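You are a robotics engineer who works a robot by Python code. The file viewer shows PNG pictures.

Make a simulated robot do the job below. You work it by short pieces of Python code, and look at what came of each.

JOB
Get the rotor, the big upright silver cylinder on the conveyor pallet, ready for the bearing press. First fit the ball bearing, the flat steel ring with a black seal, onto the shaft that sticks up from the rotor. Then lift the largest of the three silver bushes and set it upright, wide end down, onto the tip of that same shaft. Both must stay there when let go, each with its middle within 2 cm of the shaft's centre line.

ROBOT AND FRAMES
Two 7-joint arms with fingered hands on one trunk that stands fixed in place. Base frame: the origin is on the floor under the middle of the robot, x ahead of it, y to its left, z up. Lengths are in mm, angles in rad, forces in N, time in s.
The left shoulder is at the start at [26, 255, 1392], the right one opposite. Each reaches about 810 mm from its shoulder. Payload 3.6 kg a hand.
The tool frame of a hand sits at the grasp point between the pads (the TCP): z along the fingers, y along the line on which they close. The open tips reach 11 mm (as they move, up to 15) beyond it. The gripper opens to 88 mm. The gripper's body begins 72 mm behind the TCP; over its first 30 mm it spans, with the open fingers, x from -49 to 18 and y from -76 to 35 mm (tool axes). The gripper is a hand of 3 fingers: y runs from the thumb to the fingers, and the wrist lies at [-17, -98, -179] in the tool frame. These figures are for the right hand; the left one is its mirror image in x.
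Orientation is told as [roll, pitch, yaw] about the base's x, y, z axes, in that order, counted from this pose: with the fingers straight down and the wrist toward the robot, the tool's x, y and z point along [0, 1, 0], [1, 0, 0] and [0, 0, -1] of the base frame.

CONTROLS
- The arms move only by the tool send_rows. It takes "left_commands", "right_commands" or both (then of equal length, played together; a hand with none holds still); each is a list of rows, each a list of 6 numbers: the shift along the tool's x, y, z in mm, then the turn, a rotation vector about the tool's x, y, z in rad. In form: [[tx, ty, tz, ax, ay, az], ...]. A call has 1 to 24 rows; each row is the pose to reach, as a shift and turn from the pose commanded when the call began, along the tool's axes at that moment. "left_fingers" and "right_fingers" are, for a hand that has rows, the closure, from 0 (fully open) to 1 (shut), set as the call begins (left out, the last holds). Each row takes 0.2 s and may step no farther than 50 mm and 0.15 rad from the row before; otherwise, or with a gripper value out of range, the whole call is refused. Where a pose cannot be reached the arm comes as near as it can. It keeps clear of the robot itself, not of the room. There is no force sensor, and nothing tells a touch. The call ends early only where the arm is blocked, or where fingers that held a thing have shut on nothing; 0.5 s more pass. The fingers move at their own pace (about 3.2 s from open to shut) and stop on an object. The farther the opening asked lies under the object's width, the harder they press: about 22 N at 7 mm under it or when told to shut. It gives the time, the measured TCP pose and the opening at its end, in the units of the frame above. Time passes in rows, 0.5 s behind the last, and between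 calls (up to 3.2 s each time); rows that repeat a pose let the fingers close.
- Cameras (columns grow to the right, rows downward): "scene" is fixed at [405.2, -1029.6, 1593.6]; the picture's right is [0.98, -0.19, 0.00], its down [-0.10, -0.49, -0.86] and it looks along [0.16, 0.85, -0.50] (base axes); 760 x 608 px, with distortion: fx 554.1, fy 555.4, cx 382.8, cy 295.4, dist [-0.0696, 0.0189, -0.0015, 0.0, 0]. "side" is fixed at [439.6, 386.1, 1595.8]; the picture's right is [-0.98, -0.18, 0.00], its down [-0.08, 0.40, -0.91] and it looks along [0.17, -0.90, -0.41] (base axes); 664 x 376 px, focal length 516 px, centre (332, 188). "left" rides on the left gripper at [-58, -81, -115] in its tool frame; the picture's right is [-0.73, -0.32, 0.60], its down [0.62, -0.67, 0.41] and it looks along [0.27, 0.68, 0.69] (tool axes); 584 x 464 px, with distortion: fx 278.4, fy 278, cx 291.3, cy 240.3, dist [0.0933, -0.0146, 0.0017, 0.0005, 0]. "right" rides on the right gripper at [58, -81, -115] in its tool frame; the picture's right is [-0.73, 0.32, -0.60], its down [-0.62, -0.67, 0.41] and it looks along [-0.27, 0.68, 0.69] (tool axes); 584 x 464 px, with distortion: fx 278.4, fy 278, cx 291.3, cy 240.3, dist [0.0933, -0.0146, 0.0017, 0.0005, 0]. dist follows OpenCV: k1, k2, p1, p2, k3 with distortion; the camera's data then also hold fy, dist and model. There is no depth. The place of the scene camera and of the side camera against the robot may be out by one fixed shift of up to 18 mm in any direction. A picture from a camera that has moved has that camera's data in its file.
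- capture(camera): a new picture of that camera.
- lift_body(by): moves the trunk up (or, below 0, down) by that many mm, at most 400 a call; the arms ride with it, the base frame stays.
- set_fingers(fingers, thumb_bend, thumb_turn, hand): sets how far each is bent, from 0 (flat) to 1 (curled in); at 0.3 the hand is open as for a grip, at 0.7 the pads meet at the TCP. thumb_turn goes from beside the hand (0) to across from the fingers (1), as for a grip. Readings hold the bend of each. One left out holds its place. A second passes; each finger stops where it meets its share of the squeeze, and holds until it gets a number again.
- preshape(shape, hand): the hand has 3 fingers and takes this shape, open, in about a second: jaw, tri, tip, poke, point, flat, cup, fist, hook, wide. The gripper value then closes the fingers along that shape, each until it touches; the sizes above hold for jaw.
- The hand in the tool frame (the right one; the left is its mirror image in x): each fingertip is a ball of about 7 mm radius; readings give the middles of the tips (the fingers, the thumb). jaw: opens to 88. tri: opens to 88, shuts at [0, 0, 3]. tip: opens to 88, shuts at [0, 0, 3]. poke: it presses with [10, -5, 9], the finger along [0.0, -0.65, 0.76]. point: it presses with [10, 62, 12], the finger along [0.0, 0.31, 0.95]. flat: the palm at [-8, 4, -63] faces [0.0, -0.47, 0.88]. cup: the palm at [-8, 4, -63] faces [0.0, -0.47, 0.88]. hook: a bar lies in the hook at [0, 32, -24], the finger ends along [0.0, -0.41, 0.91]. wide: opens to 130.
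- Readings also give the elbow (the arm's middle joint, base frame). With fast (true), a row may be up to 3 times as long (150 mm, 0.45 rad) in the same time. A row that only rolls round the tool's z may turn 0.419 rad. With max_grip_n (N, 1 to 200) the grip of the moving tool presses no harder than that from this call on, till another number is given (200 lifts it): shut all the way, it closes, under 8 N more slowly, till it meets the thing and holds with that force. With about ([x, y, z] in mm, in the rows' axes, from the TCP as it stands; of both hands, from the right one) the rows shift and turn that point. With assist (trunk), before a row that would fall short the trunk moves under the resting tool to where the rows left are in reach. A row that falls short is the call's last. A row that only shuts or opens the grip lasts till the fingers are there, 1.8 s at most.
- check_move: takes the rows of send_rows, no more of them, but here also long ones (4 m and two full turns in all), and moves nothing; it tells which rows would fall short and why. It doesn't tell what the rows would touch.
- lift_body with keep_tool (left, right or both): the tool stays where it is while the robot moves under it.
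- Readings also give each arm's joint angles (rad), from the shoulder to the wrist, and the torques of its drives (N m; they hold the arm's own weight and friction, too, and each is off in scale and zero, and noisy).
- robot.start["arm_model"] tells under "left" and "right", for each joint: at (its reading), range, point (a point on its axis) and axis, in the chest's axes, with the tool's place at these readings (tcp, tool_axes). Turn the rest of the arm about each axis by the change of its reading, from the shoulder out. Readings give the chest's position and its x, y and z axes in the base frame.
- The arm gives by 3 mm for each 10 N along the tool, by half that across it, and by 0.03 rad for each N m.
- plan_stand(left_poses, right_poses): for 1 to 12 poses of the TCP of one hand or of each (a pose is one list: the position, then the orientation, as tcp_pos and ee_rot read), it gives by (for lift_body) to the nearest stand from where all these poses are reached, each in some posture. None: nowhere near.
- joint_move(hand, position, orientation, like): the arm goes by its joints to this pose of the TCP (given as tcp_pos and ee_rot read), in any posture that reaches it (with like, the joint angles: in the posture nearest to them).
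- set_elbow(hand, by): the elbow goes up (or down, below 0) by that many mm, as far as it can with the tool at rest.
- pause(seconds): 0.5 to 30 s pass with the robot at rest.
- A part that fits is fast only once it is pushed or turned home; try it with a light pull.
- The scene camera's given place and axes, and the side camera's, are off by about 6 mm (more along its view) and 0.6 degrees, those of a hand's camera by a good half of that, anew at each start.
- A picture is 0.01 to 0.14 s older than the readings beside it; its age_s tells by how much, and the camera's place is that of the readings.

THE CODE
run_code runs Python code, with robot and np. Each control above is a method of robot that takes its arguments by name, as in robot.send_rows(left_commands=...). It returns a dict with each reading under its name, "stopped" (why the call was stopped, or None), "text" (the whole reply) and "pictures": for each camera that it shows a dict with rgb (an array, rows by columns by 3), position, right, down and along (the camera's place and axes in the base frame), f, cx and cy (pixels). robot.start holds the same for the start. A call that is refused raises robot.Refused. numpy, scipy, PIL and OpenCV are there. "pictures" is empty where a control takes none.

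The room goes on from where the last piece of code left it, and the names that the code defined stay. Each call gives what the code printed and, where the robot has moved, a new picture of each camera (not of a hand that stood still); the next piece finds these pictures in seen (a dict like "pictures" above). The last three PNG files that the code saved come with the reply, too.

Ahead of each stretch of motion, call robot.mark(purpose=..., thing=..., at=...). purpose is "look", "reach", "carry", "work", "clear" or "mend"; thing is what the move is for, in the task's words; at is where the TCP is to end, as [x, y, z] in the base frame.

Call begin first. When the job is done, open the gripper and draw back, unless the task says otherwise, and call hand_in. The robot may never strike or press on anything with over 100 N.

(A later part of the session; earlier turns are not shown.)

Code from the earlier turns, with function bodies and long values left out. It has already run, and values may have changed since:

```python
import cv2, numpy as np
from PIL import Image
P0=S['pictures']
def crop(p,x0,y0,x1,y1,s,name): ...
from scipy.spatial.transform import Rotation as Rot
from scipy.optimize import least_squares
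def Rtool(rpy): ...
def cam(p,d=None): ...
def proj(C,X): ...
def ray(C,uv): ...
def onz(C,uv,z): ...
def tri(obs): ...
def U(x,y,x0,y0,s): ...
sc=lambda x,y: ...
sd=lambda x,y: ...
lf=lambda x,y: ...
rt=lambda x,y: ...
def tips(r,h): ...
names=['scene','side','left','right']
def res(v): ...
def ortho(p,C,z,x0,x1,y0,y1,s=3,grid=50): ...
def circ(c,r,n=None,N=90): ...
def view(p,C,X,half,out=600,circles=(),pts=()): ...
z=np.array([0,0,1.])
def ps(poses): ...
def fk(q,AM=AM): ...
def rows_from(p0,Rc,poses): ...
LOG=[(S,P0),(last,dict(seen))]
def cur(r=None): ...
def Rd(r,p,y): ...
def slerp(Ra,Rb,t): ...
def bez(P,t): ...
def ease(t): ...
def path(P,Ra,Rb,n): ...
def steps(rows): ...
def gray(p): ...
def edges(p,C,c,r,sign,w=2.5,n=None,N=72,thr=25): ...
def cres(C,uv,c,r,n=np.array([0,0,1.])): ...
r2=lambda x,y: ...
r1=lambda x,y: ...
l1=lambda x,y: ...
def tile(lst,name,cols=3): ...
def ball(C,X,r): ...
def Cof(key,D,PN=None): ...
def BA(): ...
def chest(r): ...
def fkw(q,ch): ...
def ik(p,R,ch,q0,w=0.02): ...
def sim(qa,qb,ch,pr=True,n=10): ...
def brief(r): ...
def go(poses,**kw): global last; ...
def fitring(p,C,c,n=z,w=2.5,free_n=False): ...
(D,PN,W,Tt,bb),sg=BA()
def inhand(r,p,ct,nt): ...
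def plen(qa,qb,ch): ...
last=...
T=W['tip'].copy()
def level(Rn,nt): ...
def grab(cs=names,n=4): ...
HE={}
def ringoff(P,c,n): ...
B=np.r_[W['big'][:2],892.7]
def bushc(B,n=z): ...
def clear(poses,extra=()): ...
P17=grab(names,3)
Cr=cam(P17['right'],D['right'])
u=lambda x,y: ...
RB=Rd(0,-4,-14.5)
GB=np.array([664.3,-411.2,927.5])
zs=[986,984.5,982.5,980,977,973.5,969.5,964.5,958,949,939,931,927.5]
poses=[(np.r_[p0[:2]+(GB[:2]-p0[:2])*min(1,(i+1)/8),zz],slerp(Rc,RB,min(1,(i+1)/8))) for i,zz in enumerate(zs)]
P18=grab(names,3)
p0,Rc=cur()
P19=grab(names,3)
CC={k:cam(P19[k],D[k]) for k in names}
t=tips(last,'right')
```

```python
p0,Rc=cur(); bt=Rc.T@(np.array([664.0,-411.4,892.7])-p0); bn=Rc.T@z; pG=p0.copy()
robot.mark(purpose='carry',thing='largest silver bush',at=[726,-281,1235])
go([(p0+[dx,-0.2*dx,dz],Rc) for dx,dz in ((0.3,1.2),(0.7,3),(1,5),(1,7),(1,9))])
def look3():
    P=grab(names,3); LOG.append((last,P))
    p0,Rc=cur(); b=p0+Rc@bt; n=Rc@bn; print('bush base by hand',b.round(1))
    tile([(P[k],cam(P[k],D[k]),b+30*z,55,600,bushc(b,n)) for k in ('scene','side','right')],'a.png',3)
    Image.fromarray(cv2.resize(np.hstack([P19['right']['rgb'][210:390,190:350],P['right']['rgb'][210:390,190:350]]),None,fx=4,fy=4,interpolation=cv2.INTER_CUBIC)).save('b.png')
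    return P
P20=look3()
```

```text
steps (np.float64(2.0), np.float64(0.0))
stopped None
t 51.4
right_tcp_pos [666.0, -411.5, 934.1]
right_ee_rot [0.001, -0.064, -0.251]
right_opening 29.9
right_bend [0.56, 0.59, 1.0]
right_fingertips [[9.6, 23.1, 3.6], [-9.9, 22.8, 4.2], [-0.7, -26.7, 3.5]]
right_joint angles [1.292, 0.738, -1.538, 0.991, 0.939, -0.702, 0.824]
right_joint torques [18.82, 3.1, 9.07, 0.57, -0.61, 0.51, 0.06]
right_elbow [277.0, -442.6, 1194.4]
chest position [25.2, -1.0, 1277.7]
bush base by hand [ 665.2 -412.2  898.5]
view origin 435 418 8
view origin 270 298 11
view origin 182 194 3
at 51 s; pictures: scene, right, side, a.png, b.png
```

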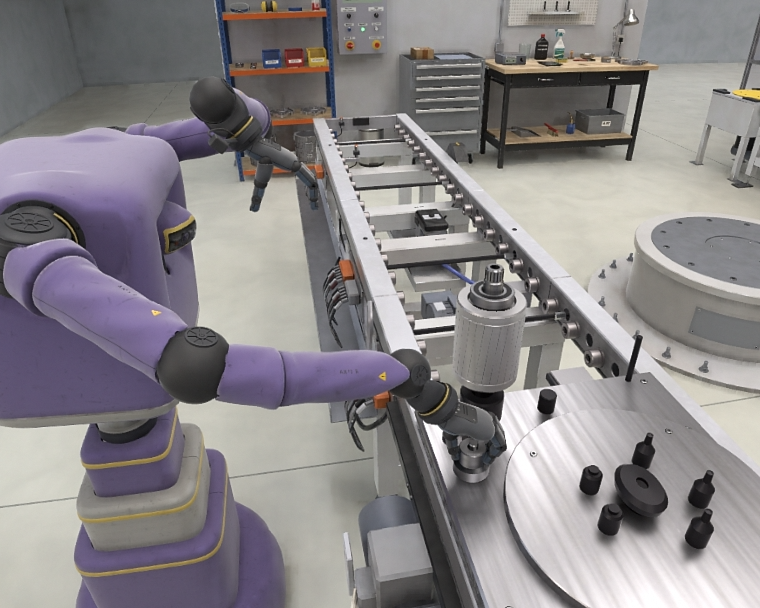

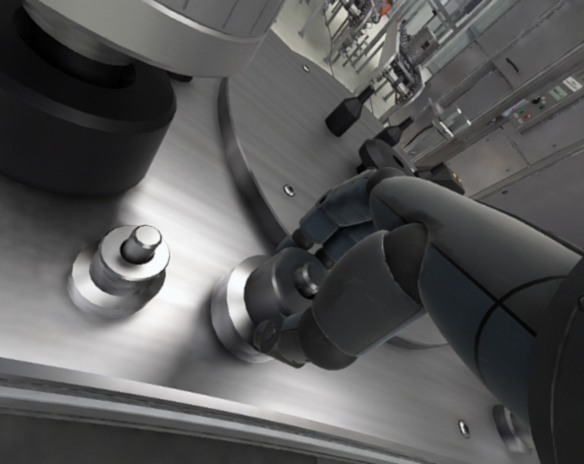

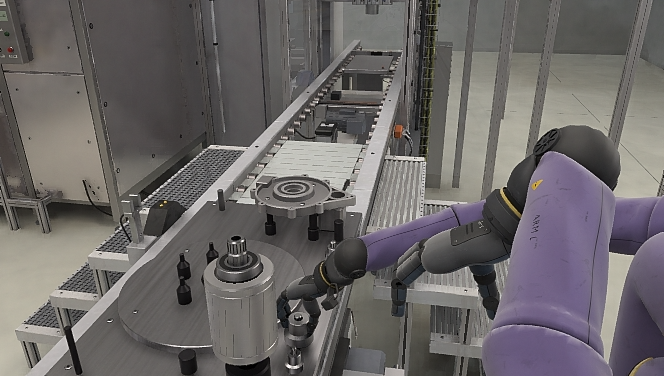

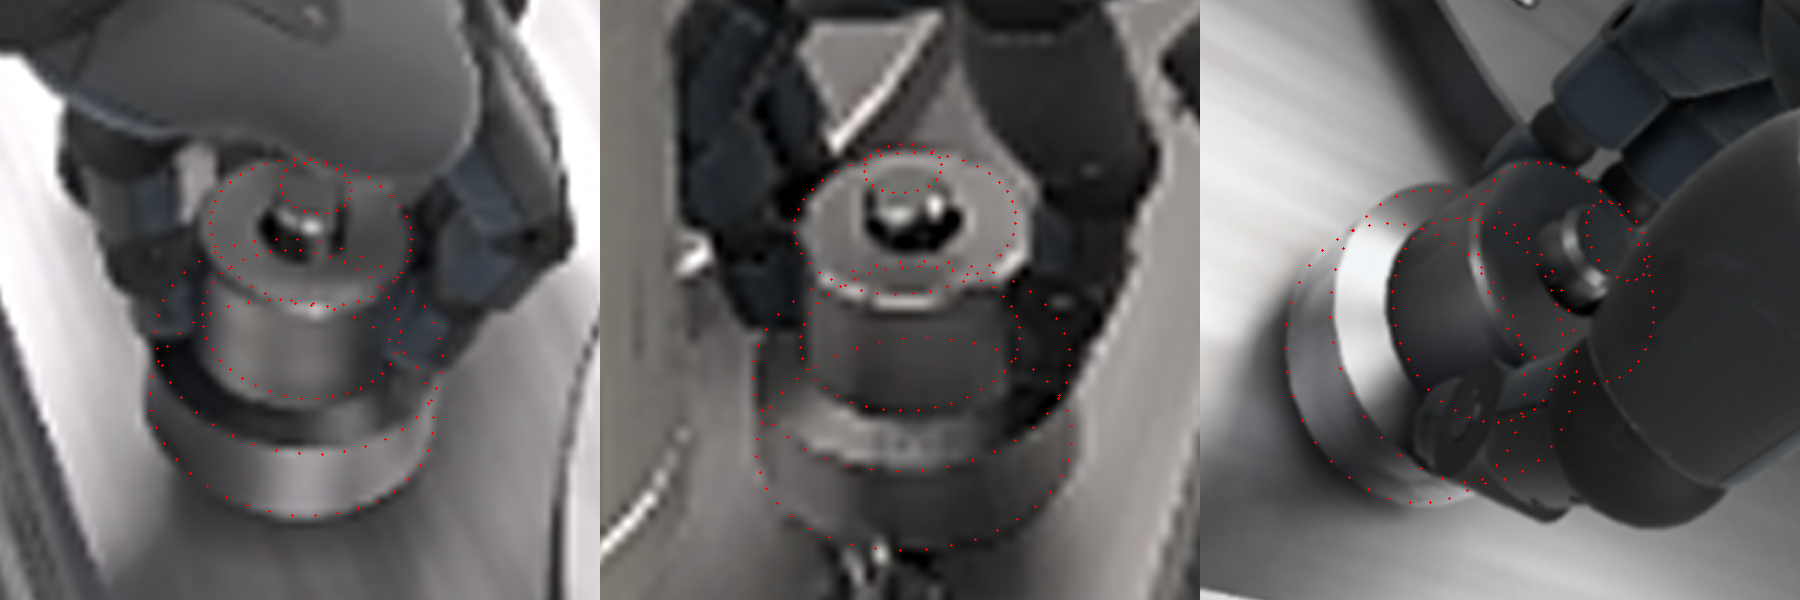

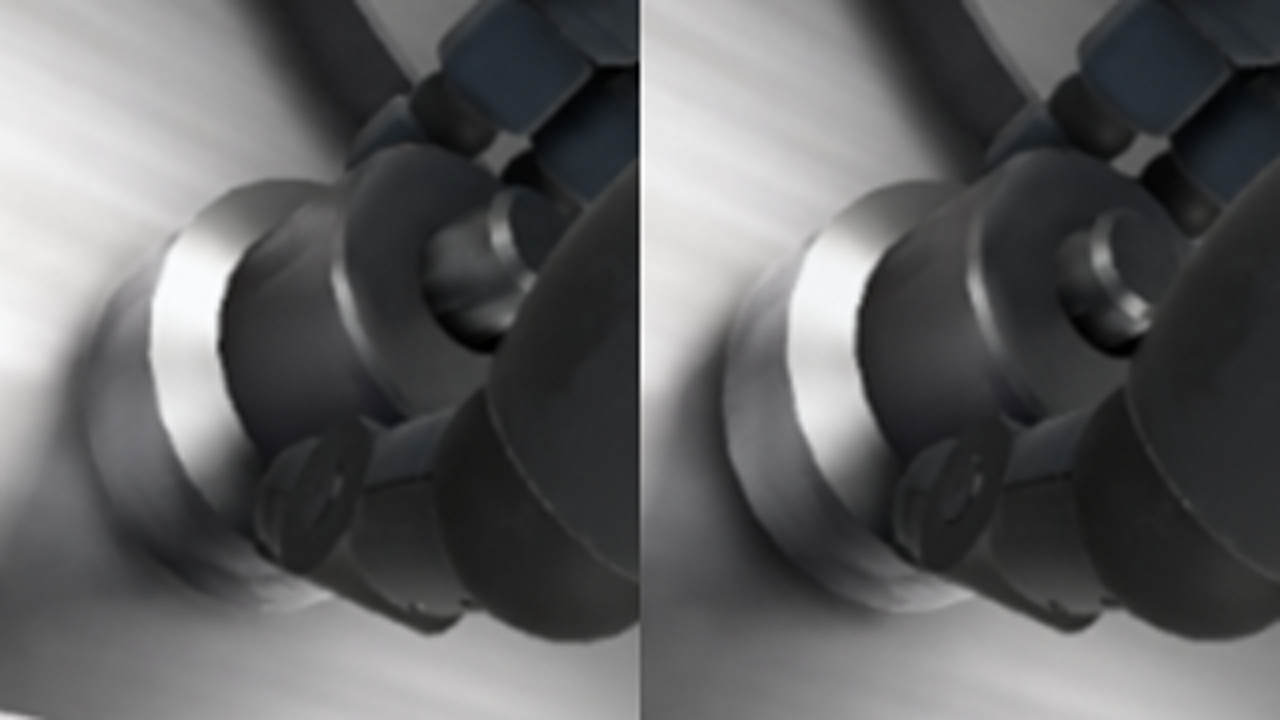

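```python
p0,Rc=cur()
robot.mark(purpose='carry',thing='largest silver bush',at=[726,-281,1235])
go([(p0+[0,0,dz],Rc) for dz in (2,5,8.5,12,16,20,24,28,31,33)])
P21=look3()
```

```text
steps (np.float64(4.0), np.float64(0.0))
stopped None
t 53.9
right_tcp_pos [664.1, -412.1, 967.9]
right_ee_rot [0.002, -0.066, -0.252]
right_opening 29.5
right_bend [0.56, 0.59, 1.0]
right_fingertips [[9.8, 22.1, 4.5], [-10.7, 22.1, 4.8], [-0.1, -28.0, 2.7]]
right_joint angles [1.342, 0.78, -1.513, 1.07, 0.953, -0.778, 0.812]
right_joint torques [18.68, 2.59, 9.45, 0.72, -0.74, 0.61, 0.09]
right_elbow [272.1, -454.0, 1212.5]
chest position [25.1, -1.0, 1277.7]
bush base by hand [ 663.4 -412.8  932.3]
view origin 436 403 8
view origin 270 284 11
view origin 183 198 3
at 54 s; pictures: scene, right, side, a.png, b.png
```

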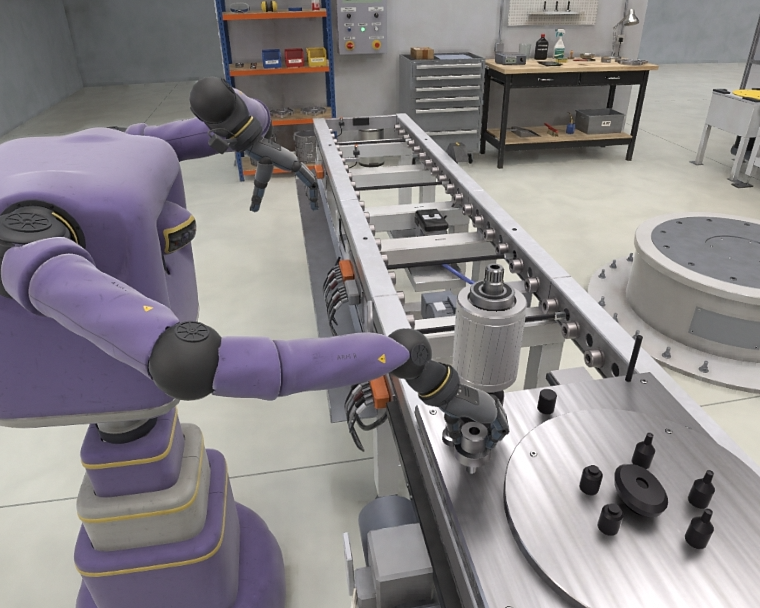

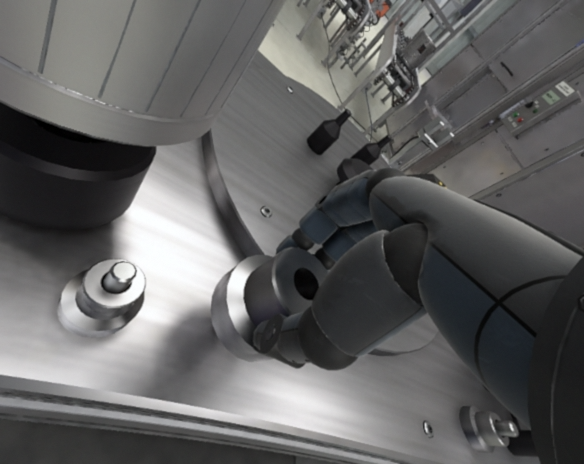

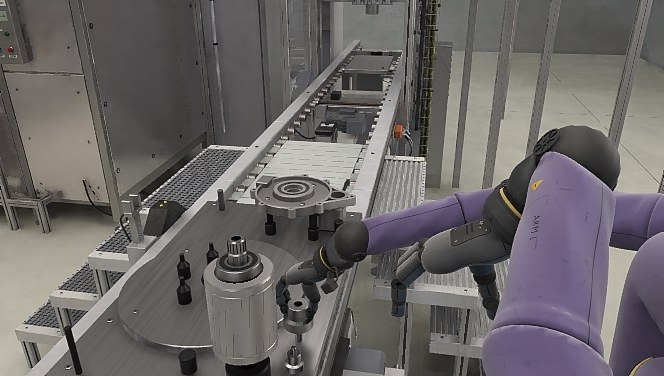

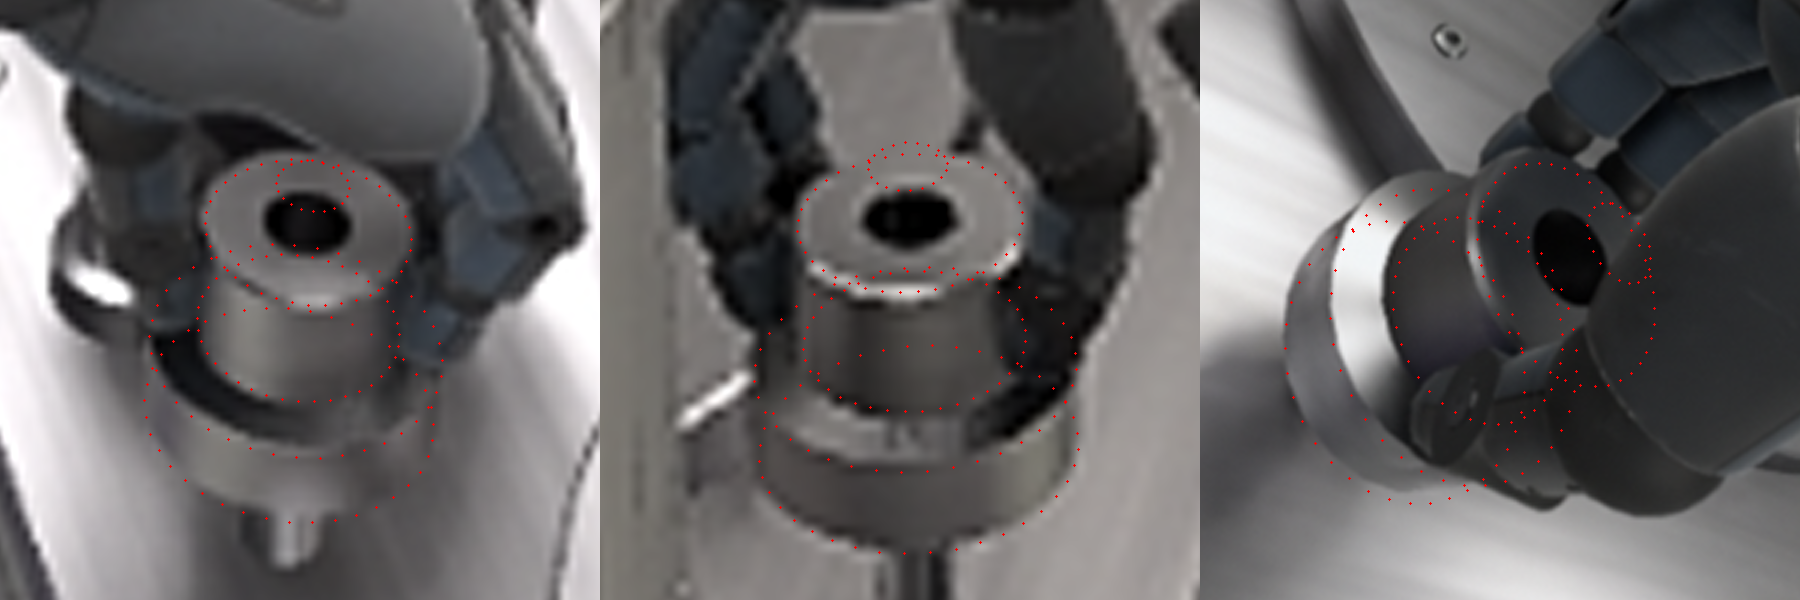

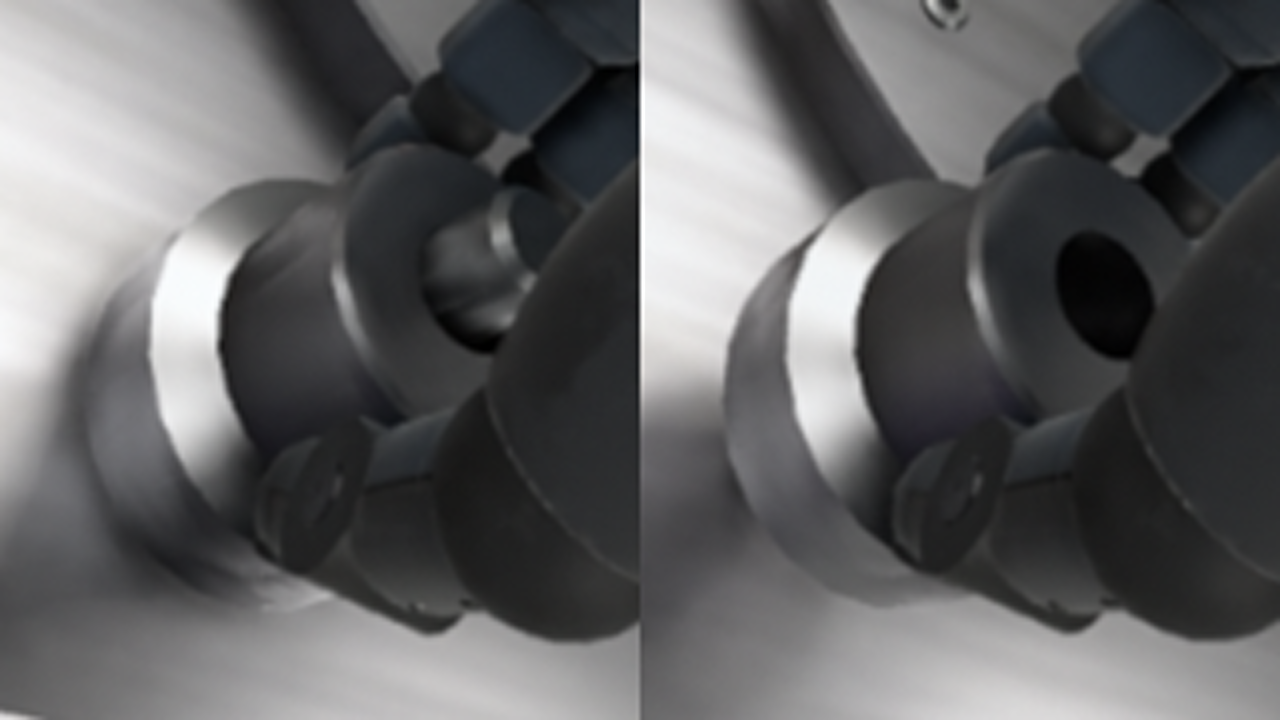

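```python
p0,Rc=cur()
HB=np.array([726.3,-281.7,1199+12.])-Rc@bt
up=[(p0+[0,0,dz],Rc) for dz in (2.5,6.5,11,16,21.5,28,37)]
Pc=[up[-1][0],up[-1][0]+[0,0,150],[662,-415,1290],HB+[-8,-20,50],HB]
tt=np.linspace(0,1,400); cv=np.array([bez(Pc,t) for t in tt]); sl=np.r_[0,np.cumsum(np.linalg.norm(np.diff(cv,axis=0),axis=1))]
w=np.array([14,20,25,29,31,32,32,32,31,30,28,25,22,18,14,9,5.]); ss=np.cumsum(w)/w.sum()*sl[-1]
poses=up+[(bez(Pc,np.interp(s_,sl,tt)),Rc) for s_ in ss]
ex=[(bt+Rc.T@np.array([29.5*np.cos(a),29.5*np.sin(a),0]),0) for a in np.linspace(0,6.28,24)]+[(bt,0)]
print(clear(poses,ex)); print([p.round().tolist() for p,_ in poses]); rows=rows_from(p0,Rc,poses); print(steps(rows))
print(robot.check_move(right_commands=rows)['text'])
```

```text
[46, 46, 46, 46, 46, 46, 46, 46, 46, 46, 50, 52, 50, 44, 44, 56, 52, 41, 37, 36, 30, 23, 16, 12]
[[664.0, -412.0, 970.0], [664.0, -412.0, 974.0], [664.0, -412.0, 979.0], [664.0, -412.0, 984.0], [664.0, -412.0, 989.0], [664.0, -412.0, 996.0], [664.0, -412.0, 1005.0], [664.0, -412.0, 1018.0], [664.0, -412.0, 1036.0], [664.0, -412.0, 1059.0], [664.0, -411.0, 1086.0], [665.0, -410.0, 1115.0], [667.0, -407.0, 1144.0], [669.0, -402.0, 1173.0], [673.0, -394.0, 1202.0], [678.0, -383.0, 1227.0], [686.0, -368.0, 1249.0], [695.0, -349.0, 1264.0], [704.0, -329.0, 1271.0], [713.0, -311.0, 1271.0], [720.0, -297.0, 1265.0], [724.0, -288.0, 1257.0], [726.0, -283.0, 1251.0], [727.0, -281.0, 1247.0]]
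(np.float64(29.6), np.float64(0.0))
every row is in reach
right fingertips at the last pose, as now bent (base frame): [[751.0, -275.0, 1245.0], [746.0, -295.0, 1245.0], [700.0, -273.0, 1243.0]]
at 54 s; pictures: scene, side
```

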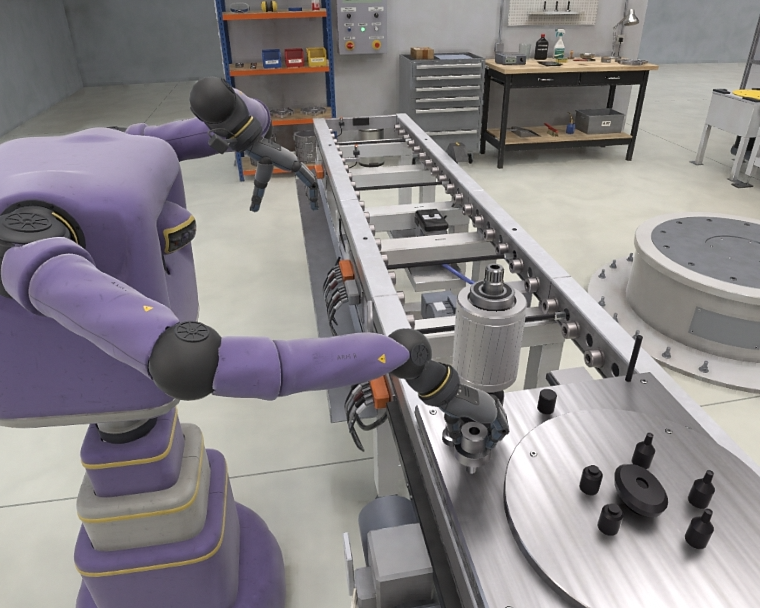

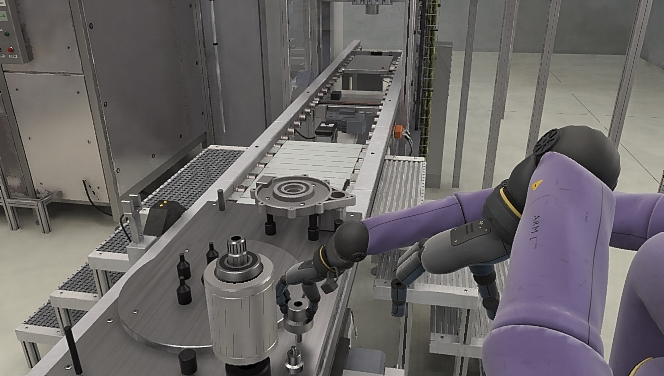

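```python
robot.mark(purpose='carry',thing='largest silver bush',at=[727,-281,1235])
go(poses)
P22=look3()
```

```text
steps (np.float64(29.6), np.float64(0.0))
stopped None
t 59.7
right_tcp_pos [725.9, -281.0, 1248.0]
right_ee_rot [0.001, -0.066, -0.252]
right_opening 29.1
right_bend [0.56, 0.6, 1.0]
right_fingertips [[9.8, 22.1, 4.5], [-10.7, 22.1, 4.8], [0.2, -27.5, 3.4]]
right_joint angles [1.831, 0.323, -1.408, 0.635, 1.122, -1.253, 0.578]
right_joint torques [21.26, -1.54, 6.38, 0.84, -0.68, 0.81, 0.04]
right_elbow [337.2, -326.3, 1345.2]
chest position [25.9, -2.0, 1277.0]
bush base by hand [ 725.2 -281.8 1212.4]
view origin 460 204 8
view origin 195 175 8
view origin 185 197 3
at 60 s; pictures: scene, right, side, a.png, b.png
```

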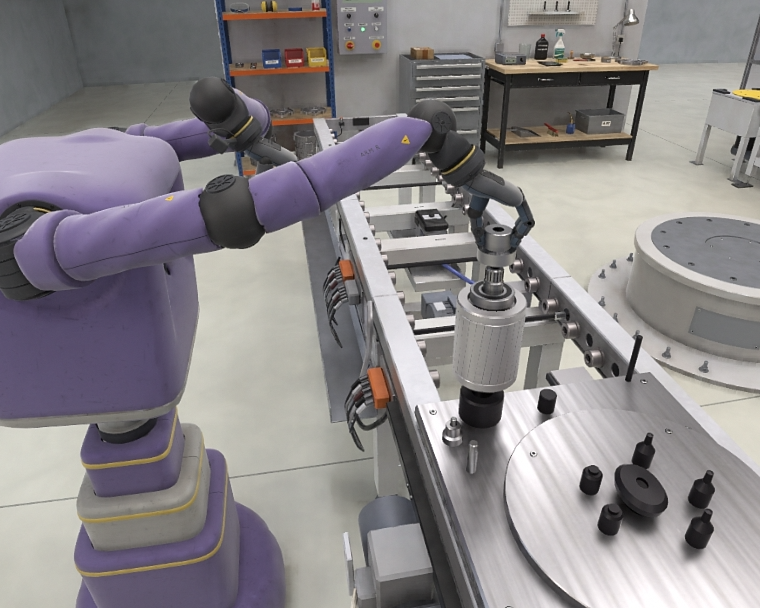

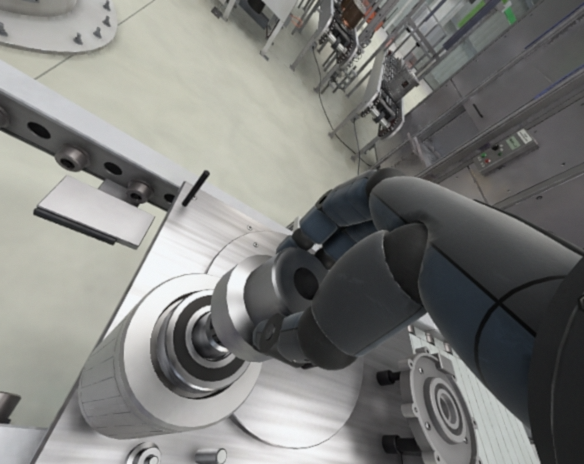

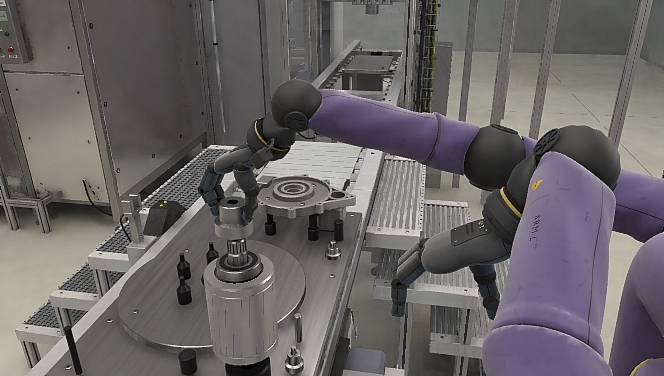

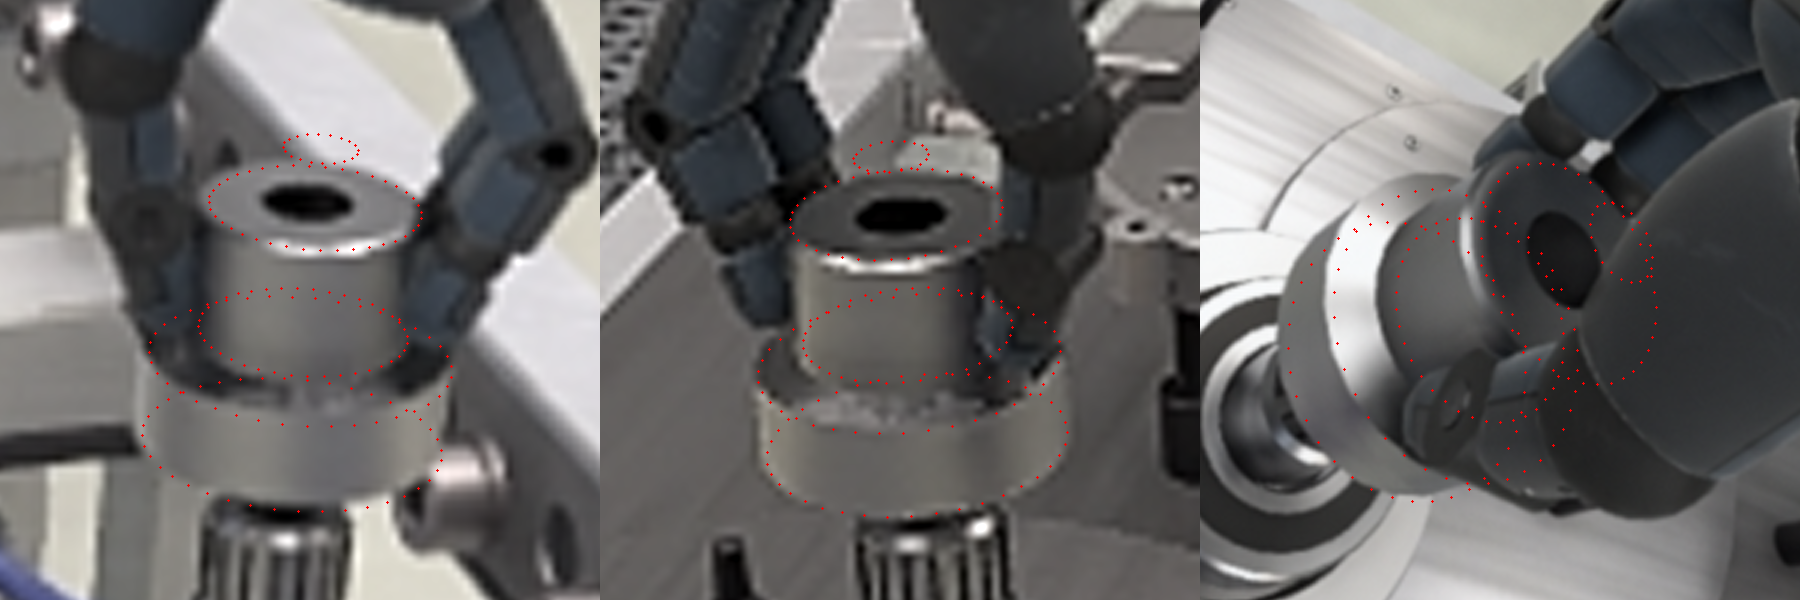

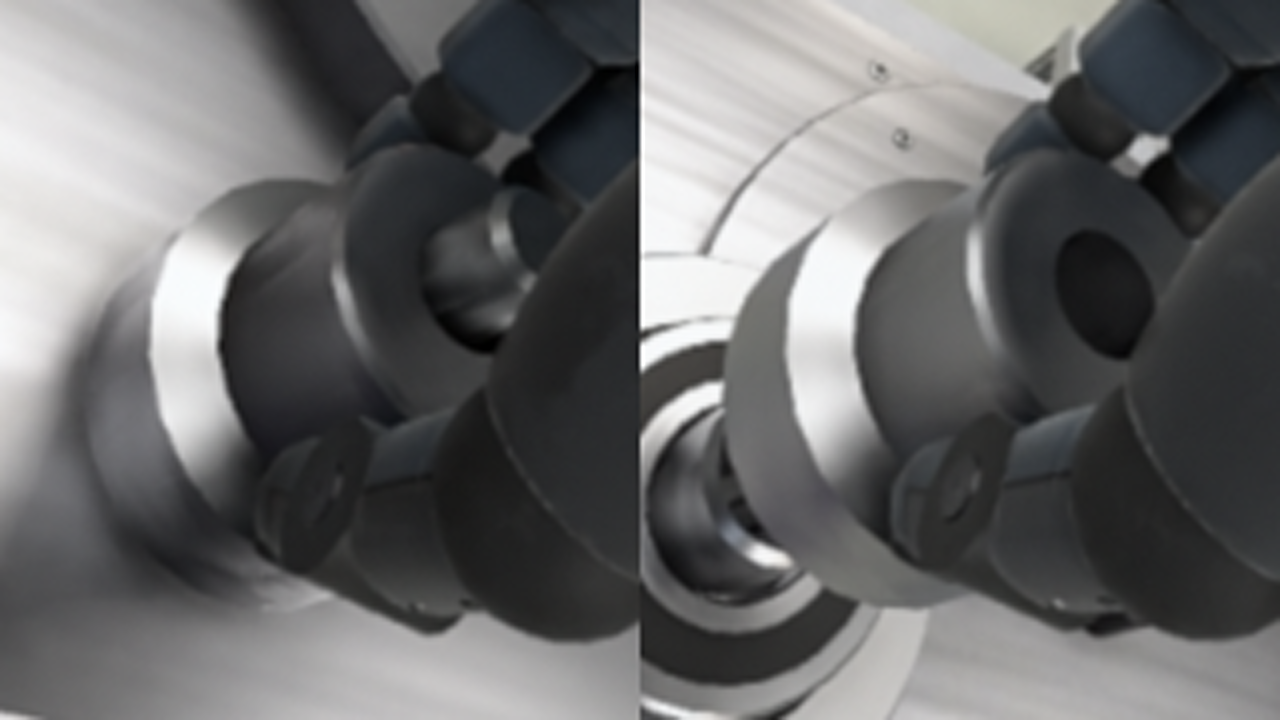

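```python
def Cfix(P,k):
    C=cam(P[k],D[k]); d=ray(C,proj(C,HE[(7,k)][1]))[0]; C['c']=C['c']+(T-C['c'])-d*((T-C['c'])@d); return C
def bushoff(P,guess):
    obs=[]
    for k in ('scene','side'):
        C=Cfix(P,k); cc=np.array(guess,float)
        for it in range(4):
            uv=edges(P[k],C,cc,8.5,1,4,None,60,12)
            s_=least_squares(lambda v:np.r_[cres(C,uv,np.r_[v[:2],guess[2]],v[2]),(v[2]-8.5)*.1],np.r_[cc[:2],8.5],loss='soft_l1',f_scale=.3); cc=np.r_[s_.x[:2],guess[2]]
        print(k,len(uv),s_.x.round(2)); obs.append((C,proj(C,cc)[0]))
    o=tri(obs)-T; print('bush top - tip',o.round(2)); return o
o=bushoff(P22,T+[0,0,63])
top=T+o
cs=[circ(top,8.5,N=24),circ(top-z,20.7,N=40),circ(top-26*z,20.7,N=40),circ(top-31*z,30,N=50),circ(top-49*z,30,N=50),circ(T,7.5,N=20)]
tile([(P22[k],Cfix(P22,k),top-30*z,45,800,cs) for k in ('scene','side')],'a.png',2)
```

```text
scene 60 [ 724.61 -278.79    8.57]
side 60 [ 724.38 -283.54    8.32]
bush top - tip [-0.38  0.67 64.15]
view origin 466 216 13
view origin 205 190 14
at 60 s; pictures: a.png
```

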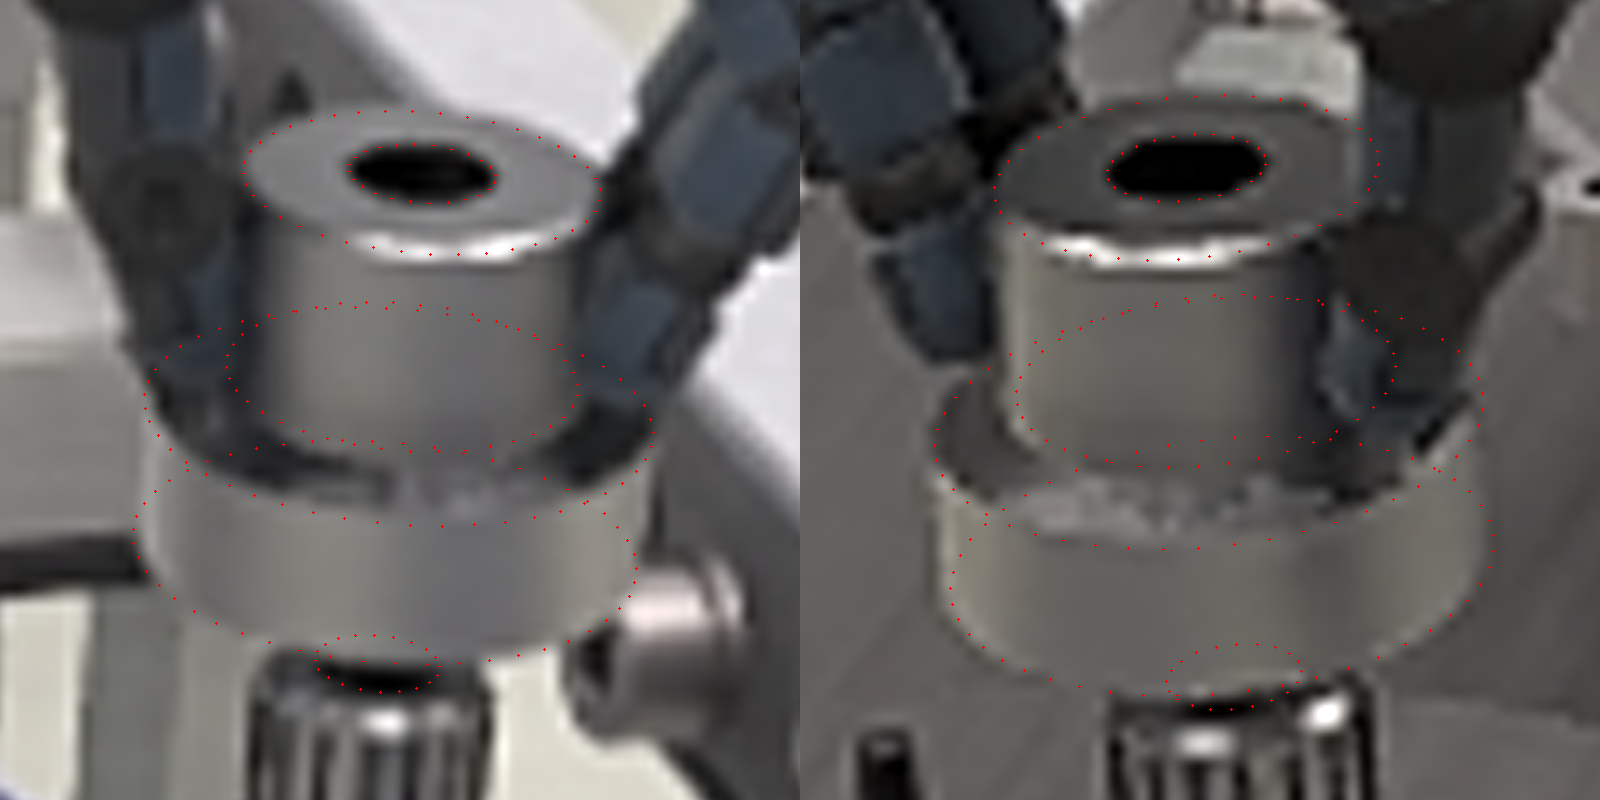

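```python
p0,Rc=cur(); R2=Rot.from_euler('y',np.radians(0.8)).as_matrix()@Rc
robot.mark(purpose='carry',thing='largest silver bush',at=list(p0+[0,-0.6,-19]))
go([(p0+[0,-0.6*f,-dz],slerp(Rc,R2,f)) for f,dz in ((.3,2.5),(.7,6),(1,9.5),(1,12.5),(1,15),(1,17),(1,19))])
P23=grab(names,3); LOG.append((last,P23))
o=bushoff(P23,T+[0,0,64.15+last['right_tcp_pos'][2]-p0[2]])
tile([(P23[k],cam(P23[k],D[k]),T+10*z,60,600) for k in ('scene','side','right')],'a.png',3)
```

```text
steps (np.float64(3.5), np.float64(0.006))
stopped None
t 61.3
right_tcp_pos [725.5, -281.2, 1233.2]
right_ee_rot [0.002, -0.059, -0.254]
right_opening 29.1
right_bend [0.56, 0.6, 1.0]
right_fingertips [[9.8, 23.0, 4.2], [-9.6, 22.3, 4.1], [0.2, -27.5, 3.4]]
right_joint angles [1.803, 0.337, -1.407, 0.66, 1.112, -1.243, 0.592]
right_joint torques [15.1, -0.85, 4.53, 1.54, 0.08, 0.06, 0.01]
right_elbow [339.9, -329.1, 1337.5]
chest position [25.6, -1.0, 1275.3]
scene 60 [ 724.15 -280.16    8.34]
side 60 [ 723.92 -282.24    8.42]
bush top - tip [-0.29  0.68 49.88]
view origin 453 218 7
view origin 193 189 7
view origin 166 208 3
at 61 s; pictures: scene, right, side, a.png
```

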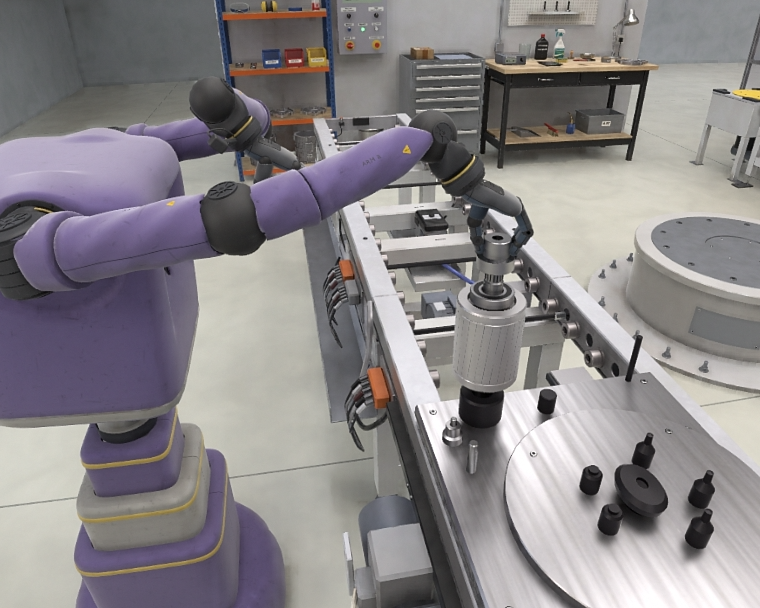

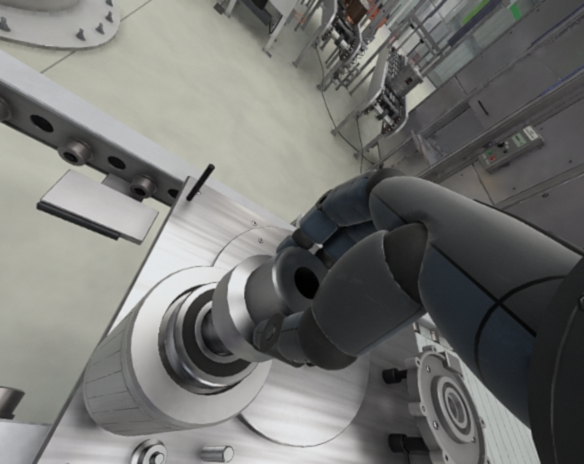

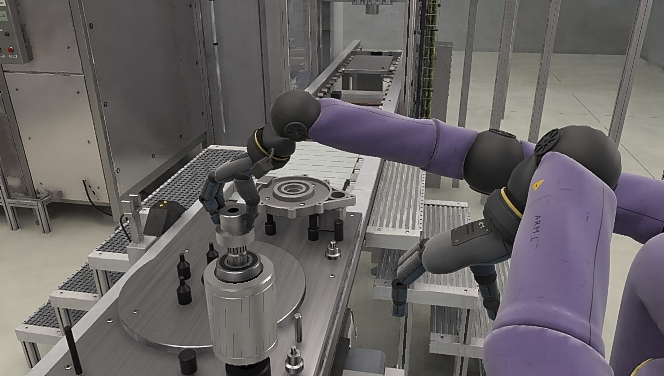

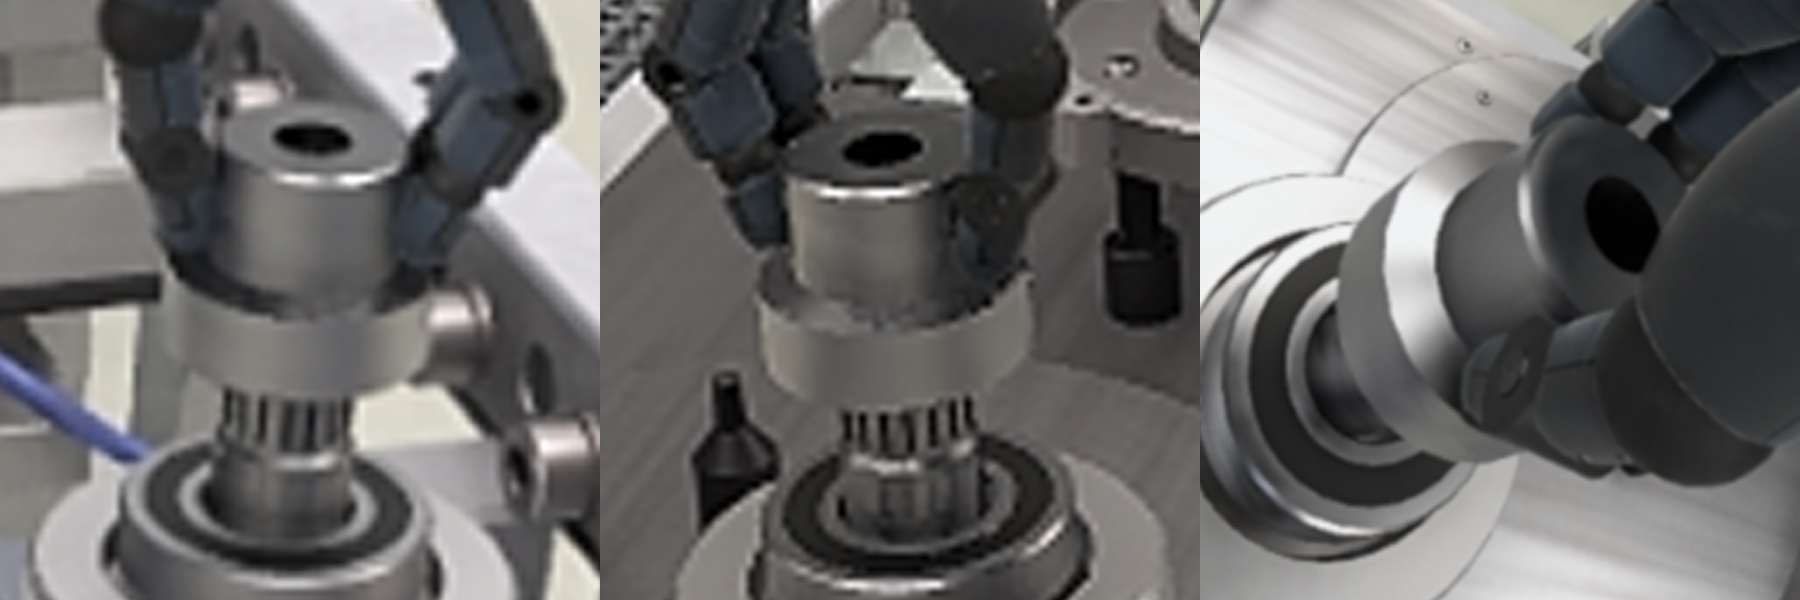

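```python
p0,Rc=cur(); RE=Rd(0,-10,-15); PE=np.array([600,-410,1295.])
poses=[(p0+[0,0,1],Rc)]*7+path([p0+[0,0,1],p0+[-1,-4,50],p0+[-25,-95,62],PE],Rc,RE,12)
for p,R in poses[6:]:
    m=1e9
    for q in ([10,51,3],[-10,51,3],[0,-52,1],[0,-48,-30],[0,4,-63]):
        X=p+R@np.array(q,float); h=np.linalg.norm(X[:2]-[725,-281.5])
        for rr,zt in ((30,1220),(21,1249)): m=min(m,np.hypot(max(h-rr,0),max(X[2]-zt,0))-9)
    print(p.round(),round(m))
print(robot.check_move(right_commands=rows_from(p0,Rc,poses))['text'])
```

```text
[ 726. -281. 1234.] 15
[ 725. -282. 1241.] 18
[ 724. -286. 1249.] 22
[ 722. -292. 1259.] 23
[ 718. -303. 1268.] 27
[ 710. -317. 1276.] 35
[ 700. -334. 1283.] 47
[ 686. -353. 1288.] 60
[ 669. -370. 1292.] 76
[ 650. -385. 1294.] 92
[ 631. -397. 1295.] 108
[ 613. -405. 1295.] 121
[ 600. -410. 1295.] 131
every row is in reach
right fingertips at the last pose, as now bent (base frame): [[627.0, -405.0, 1291.0], [622.0, -425.0, 1292.0], [577.0, -402.0, 1284.0]]
at 61 s; pictures: scene, side
```

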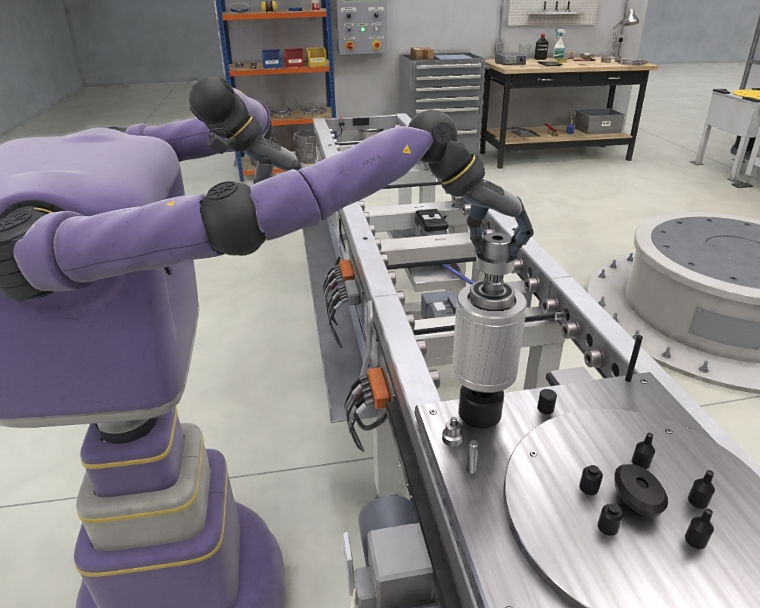

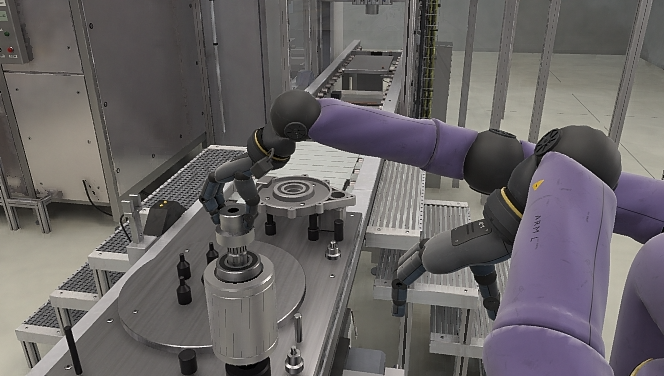

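```python
robot.mark(purpose='clear',thing='largest silver bush',at=list(PE))
go([(p0+[0,0,1],Rc)]*6,right_fingers=0)
if last['right_opening']>60:
    p0,Rc=cur()
    go(path([p0,p0+[-1,-4,50],p0+[-25,-95,62],PE],Rc,RE,11))
P24=grab(names,3); LOG.append((last,P24))
o=bushoff(P24,T+[0,0,50]); o2=ringoff(P24,T+[0,0,-41],z)
tile([(P24[k],cam(P24[k],D[k]),T-5*z,70,600) for k in ('scene','side','right')],'a.png',3)
d=np.abs(P24['scene']['rgb'].astype(int)-P0['scene']['rgb']).max(2)[200:,400:]
d2=np.abs(P24['side']['rgb'].astype(int)-P0['side']['rgb']).max(2)[150:,40:400]
Image.fromarray(cv2.resize(np.clip(np.vstack([d,d2])*3,0,255).astype(np.uint8),None,fx=1.6,fy=1.6)).save('b.png')
```

```text
steps (np.float64(1.0), np.float64(0.0))
stopped None
t 63.3
right_tcp_pos [726.4, -280.2, 1229.5]
right_ee_rot [-0.001, -0.056, -0.252]
right_opening 87.9
right_bend [0.3, 0.3, 0.97]
right_fingertips [[9.6, 50.6, 4.2], [-10.8, 51.5, 4.3], [-0.7, -51.5, 1.1]]
right_joint angles [1.798, 0.333, -1.405, 0.653, 1.112, -1.237, 0.588]
right_joint torques [16.55, -1.17, 4.61, 0.56, -0.34, 0.33, -0.02]
right_elbow [341.8, -330.6, 1329.9]
chest position [25.6, -1.0, 1275.2]
steps (np.float64(27.1), np.float64(0.014))
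stopped None
t 66.1
right_tcp_pos [600.2, -408.9, 1293.6]
right_ee_rot [-0.002, -0.173, -0.26]
right_opening 87.9
right_bend [0.3, 0.3, 0.97]
right_fingertips [[9.6, 50.6, 4.2], [-10.8, 51.5, 4.3], [-0.7, -51.5, 1.1]]
right_joint angles [1.908, 0.984, -1.401, 1.475, 1.136, -1.374, 0.726]
right_joint torques [12.18, -3.29, 7.61, -0.77, -0.37, 0.2, -0.02]
right_elbow [228.5, -498.5, 1337.0]
chest position [25.0, -3.4, 1278.0]
scene 60 [ 724.01 -281.63    8.  ]
side 60 [ 723.54 -281.1     8.36]
bush top - tip [ 0.01  0.43 49.86]
ring top - tip [ -0.36  -0.25 -41.01]
view origin 444 219 6
view origin 186 190 6
view origin -10 60 3
at 66 s; pictures: scene, right, side, a.png, b.png
```

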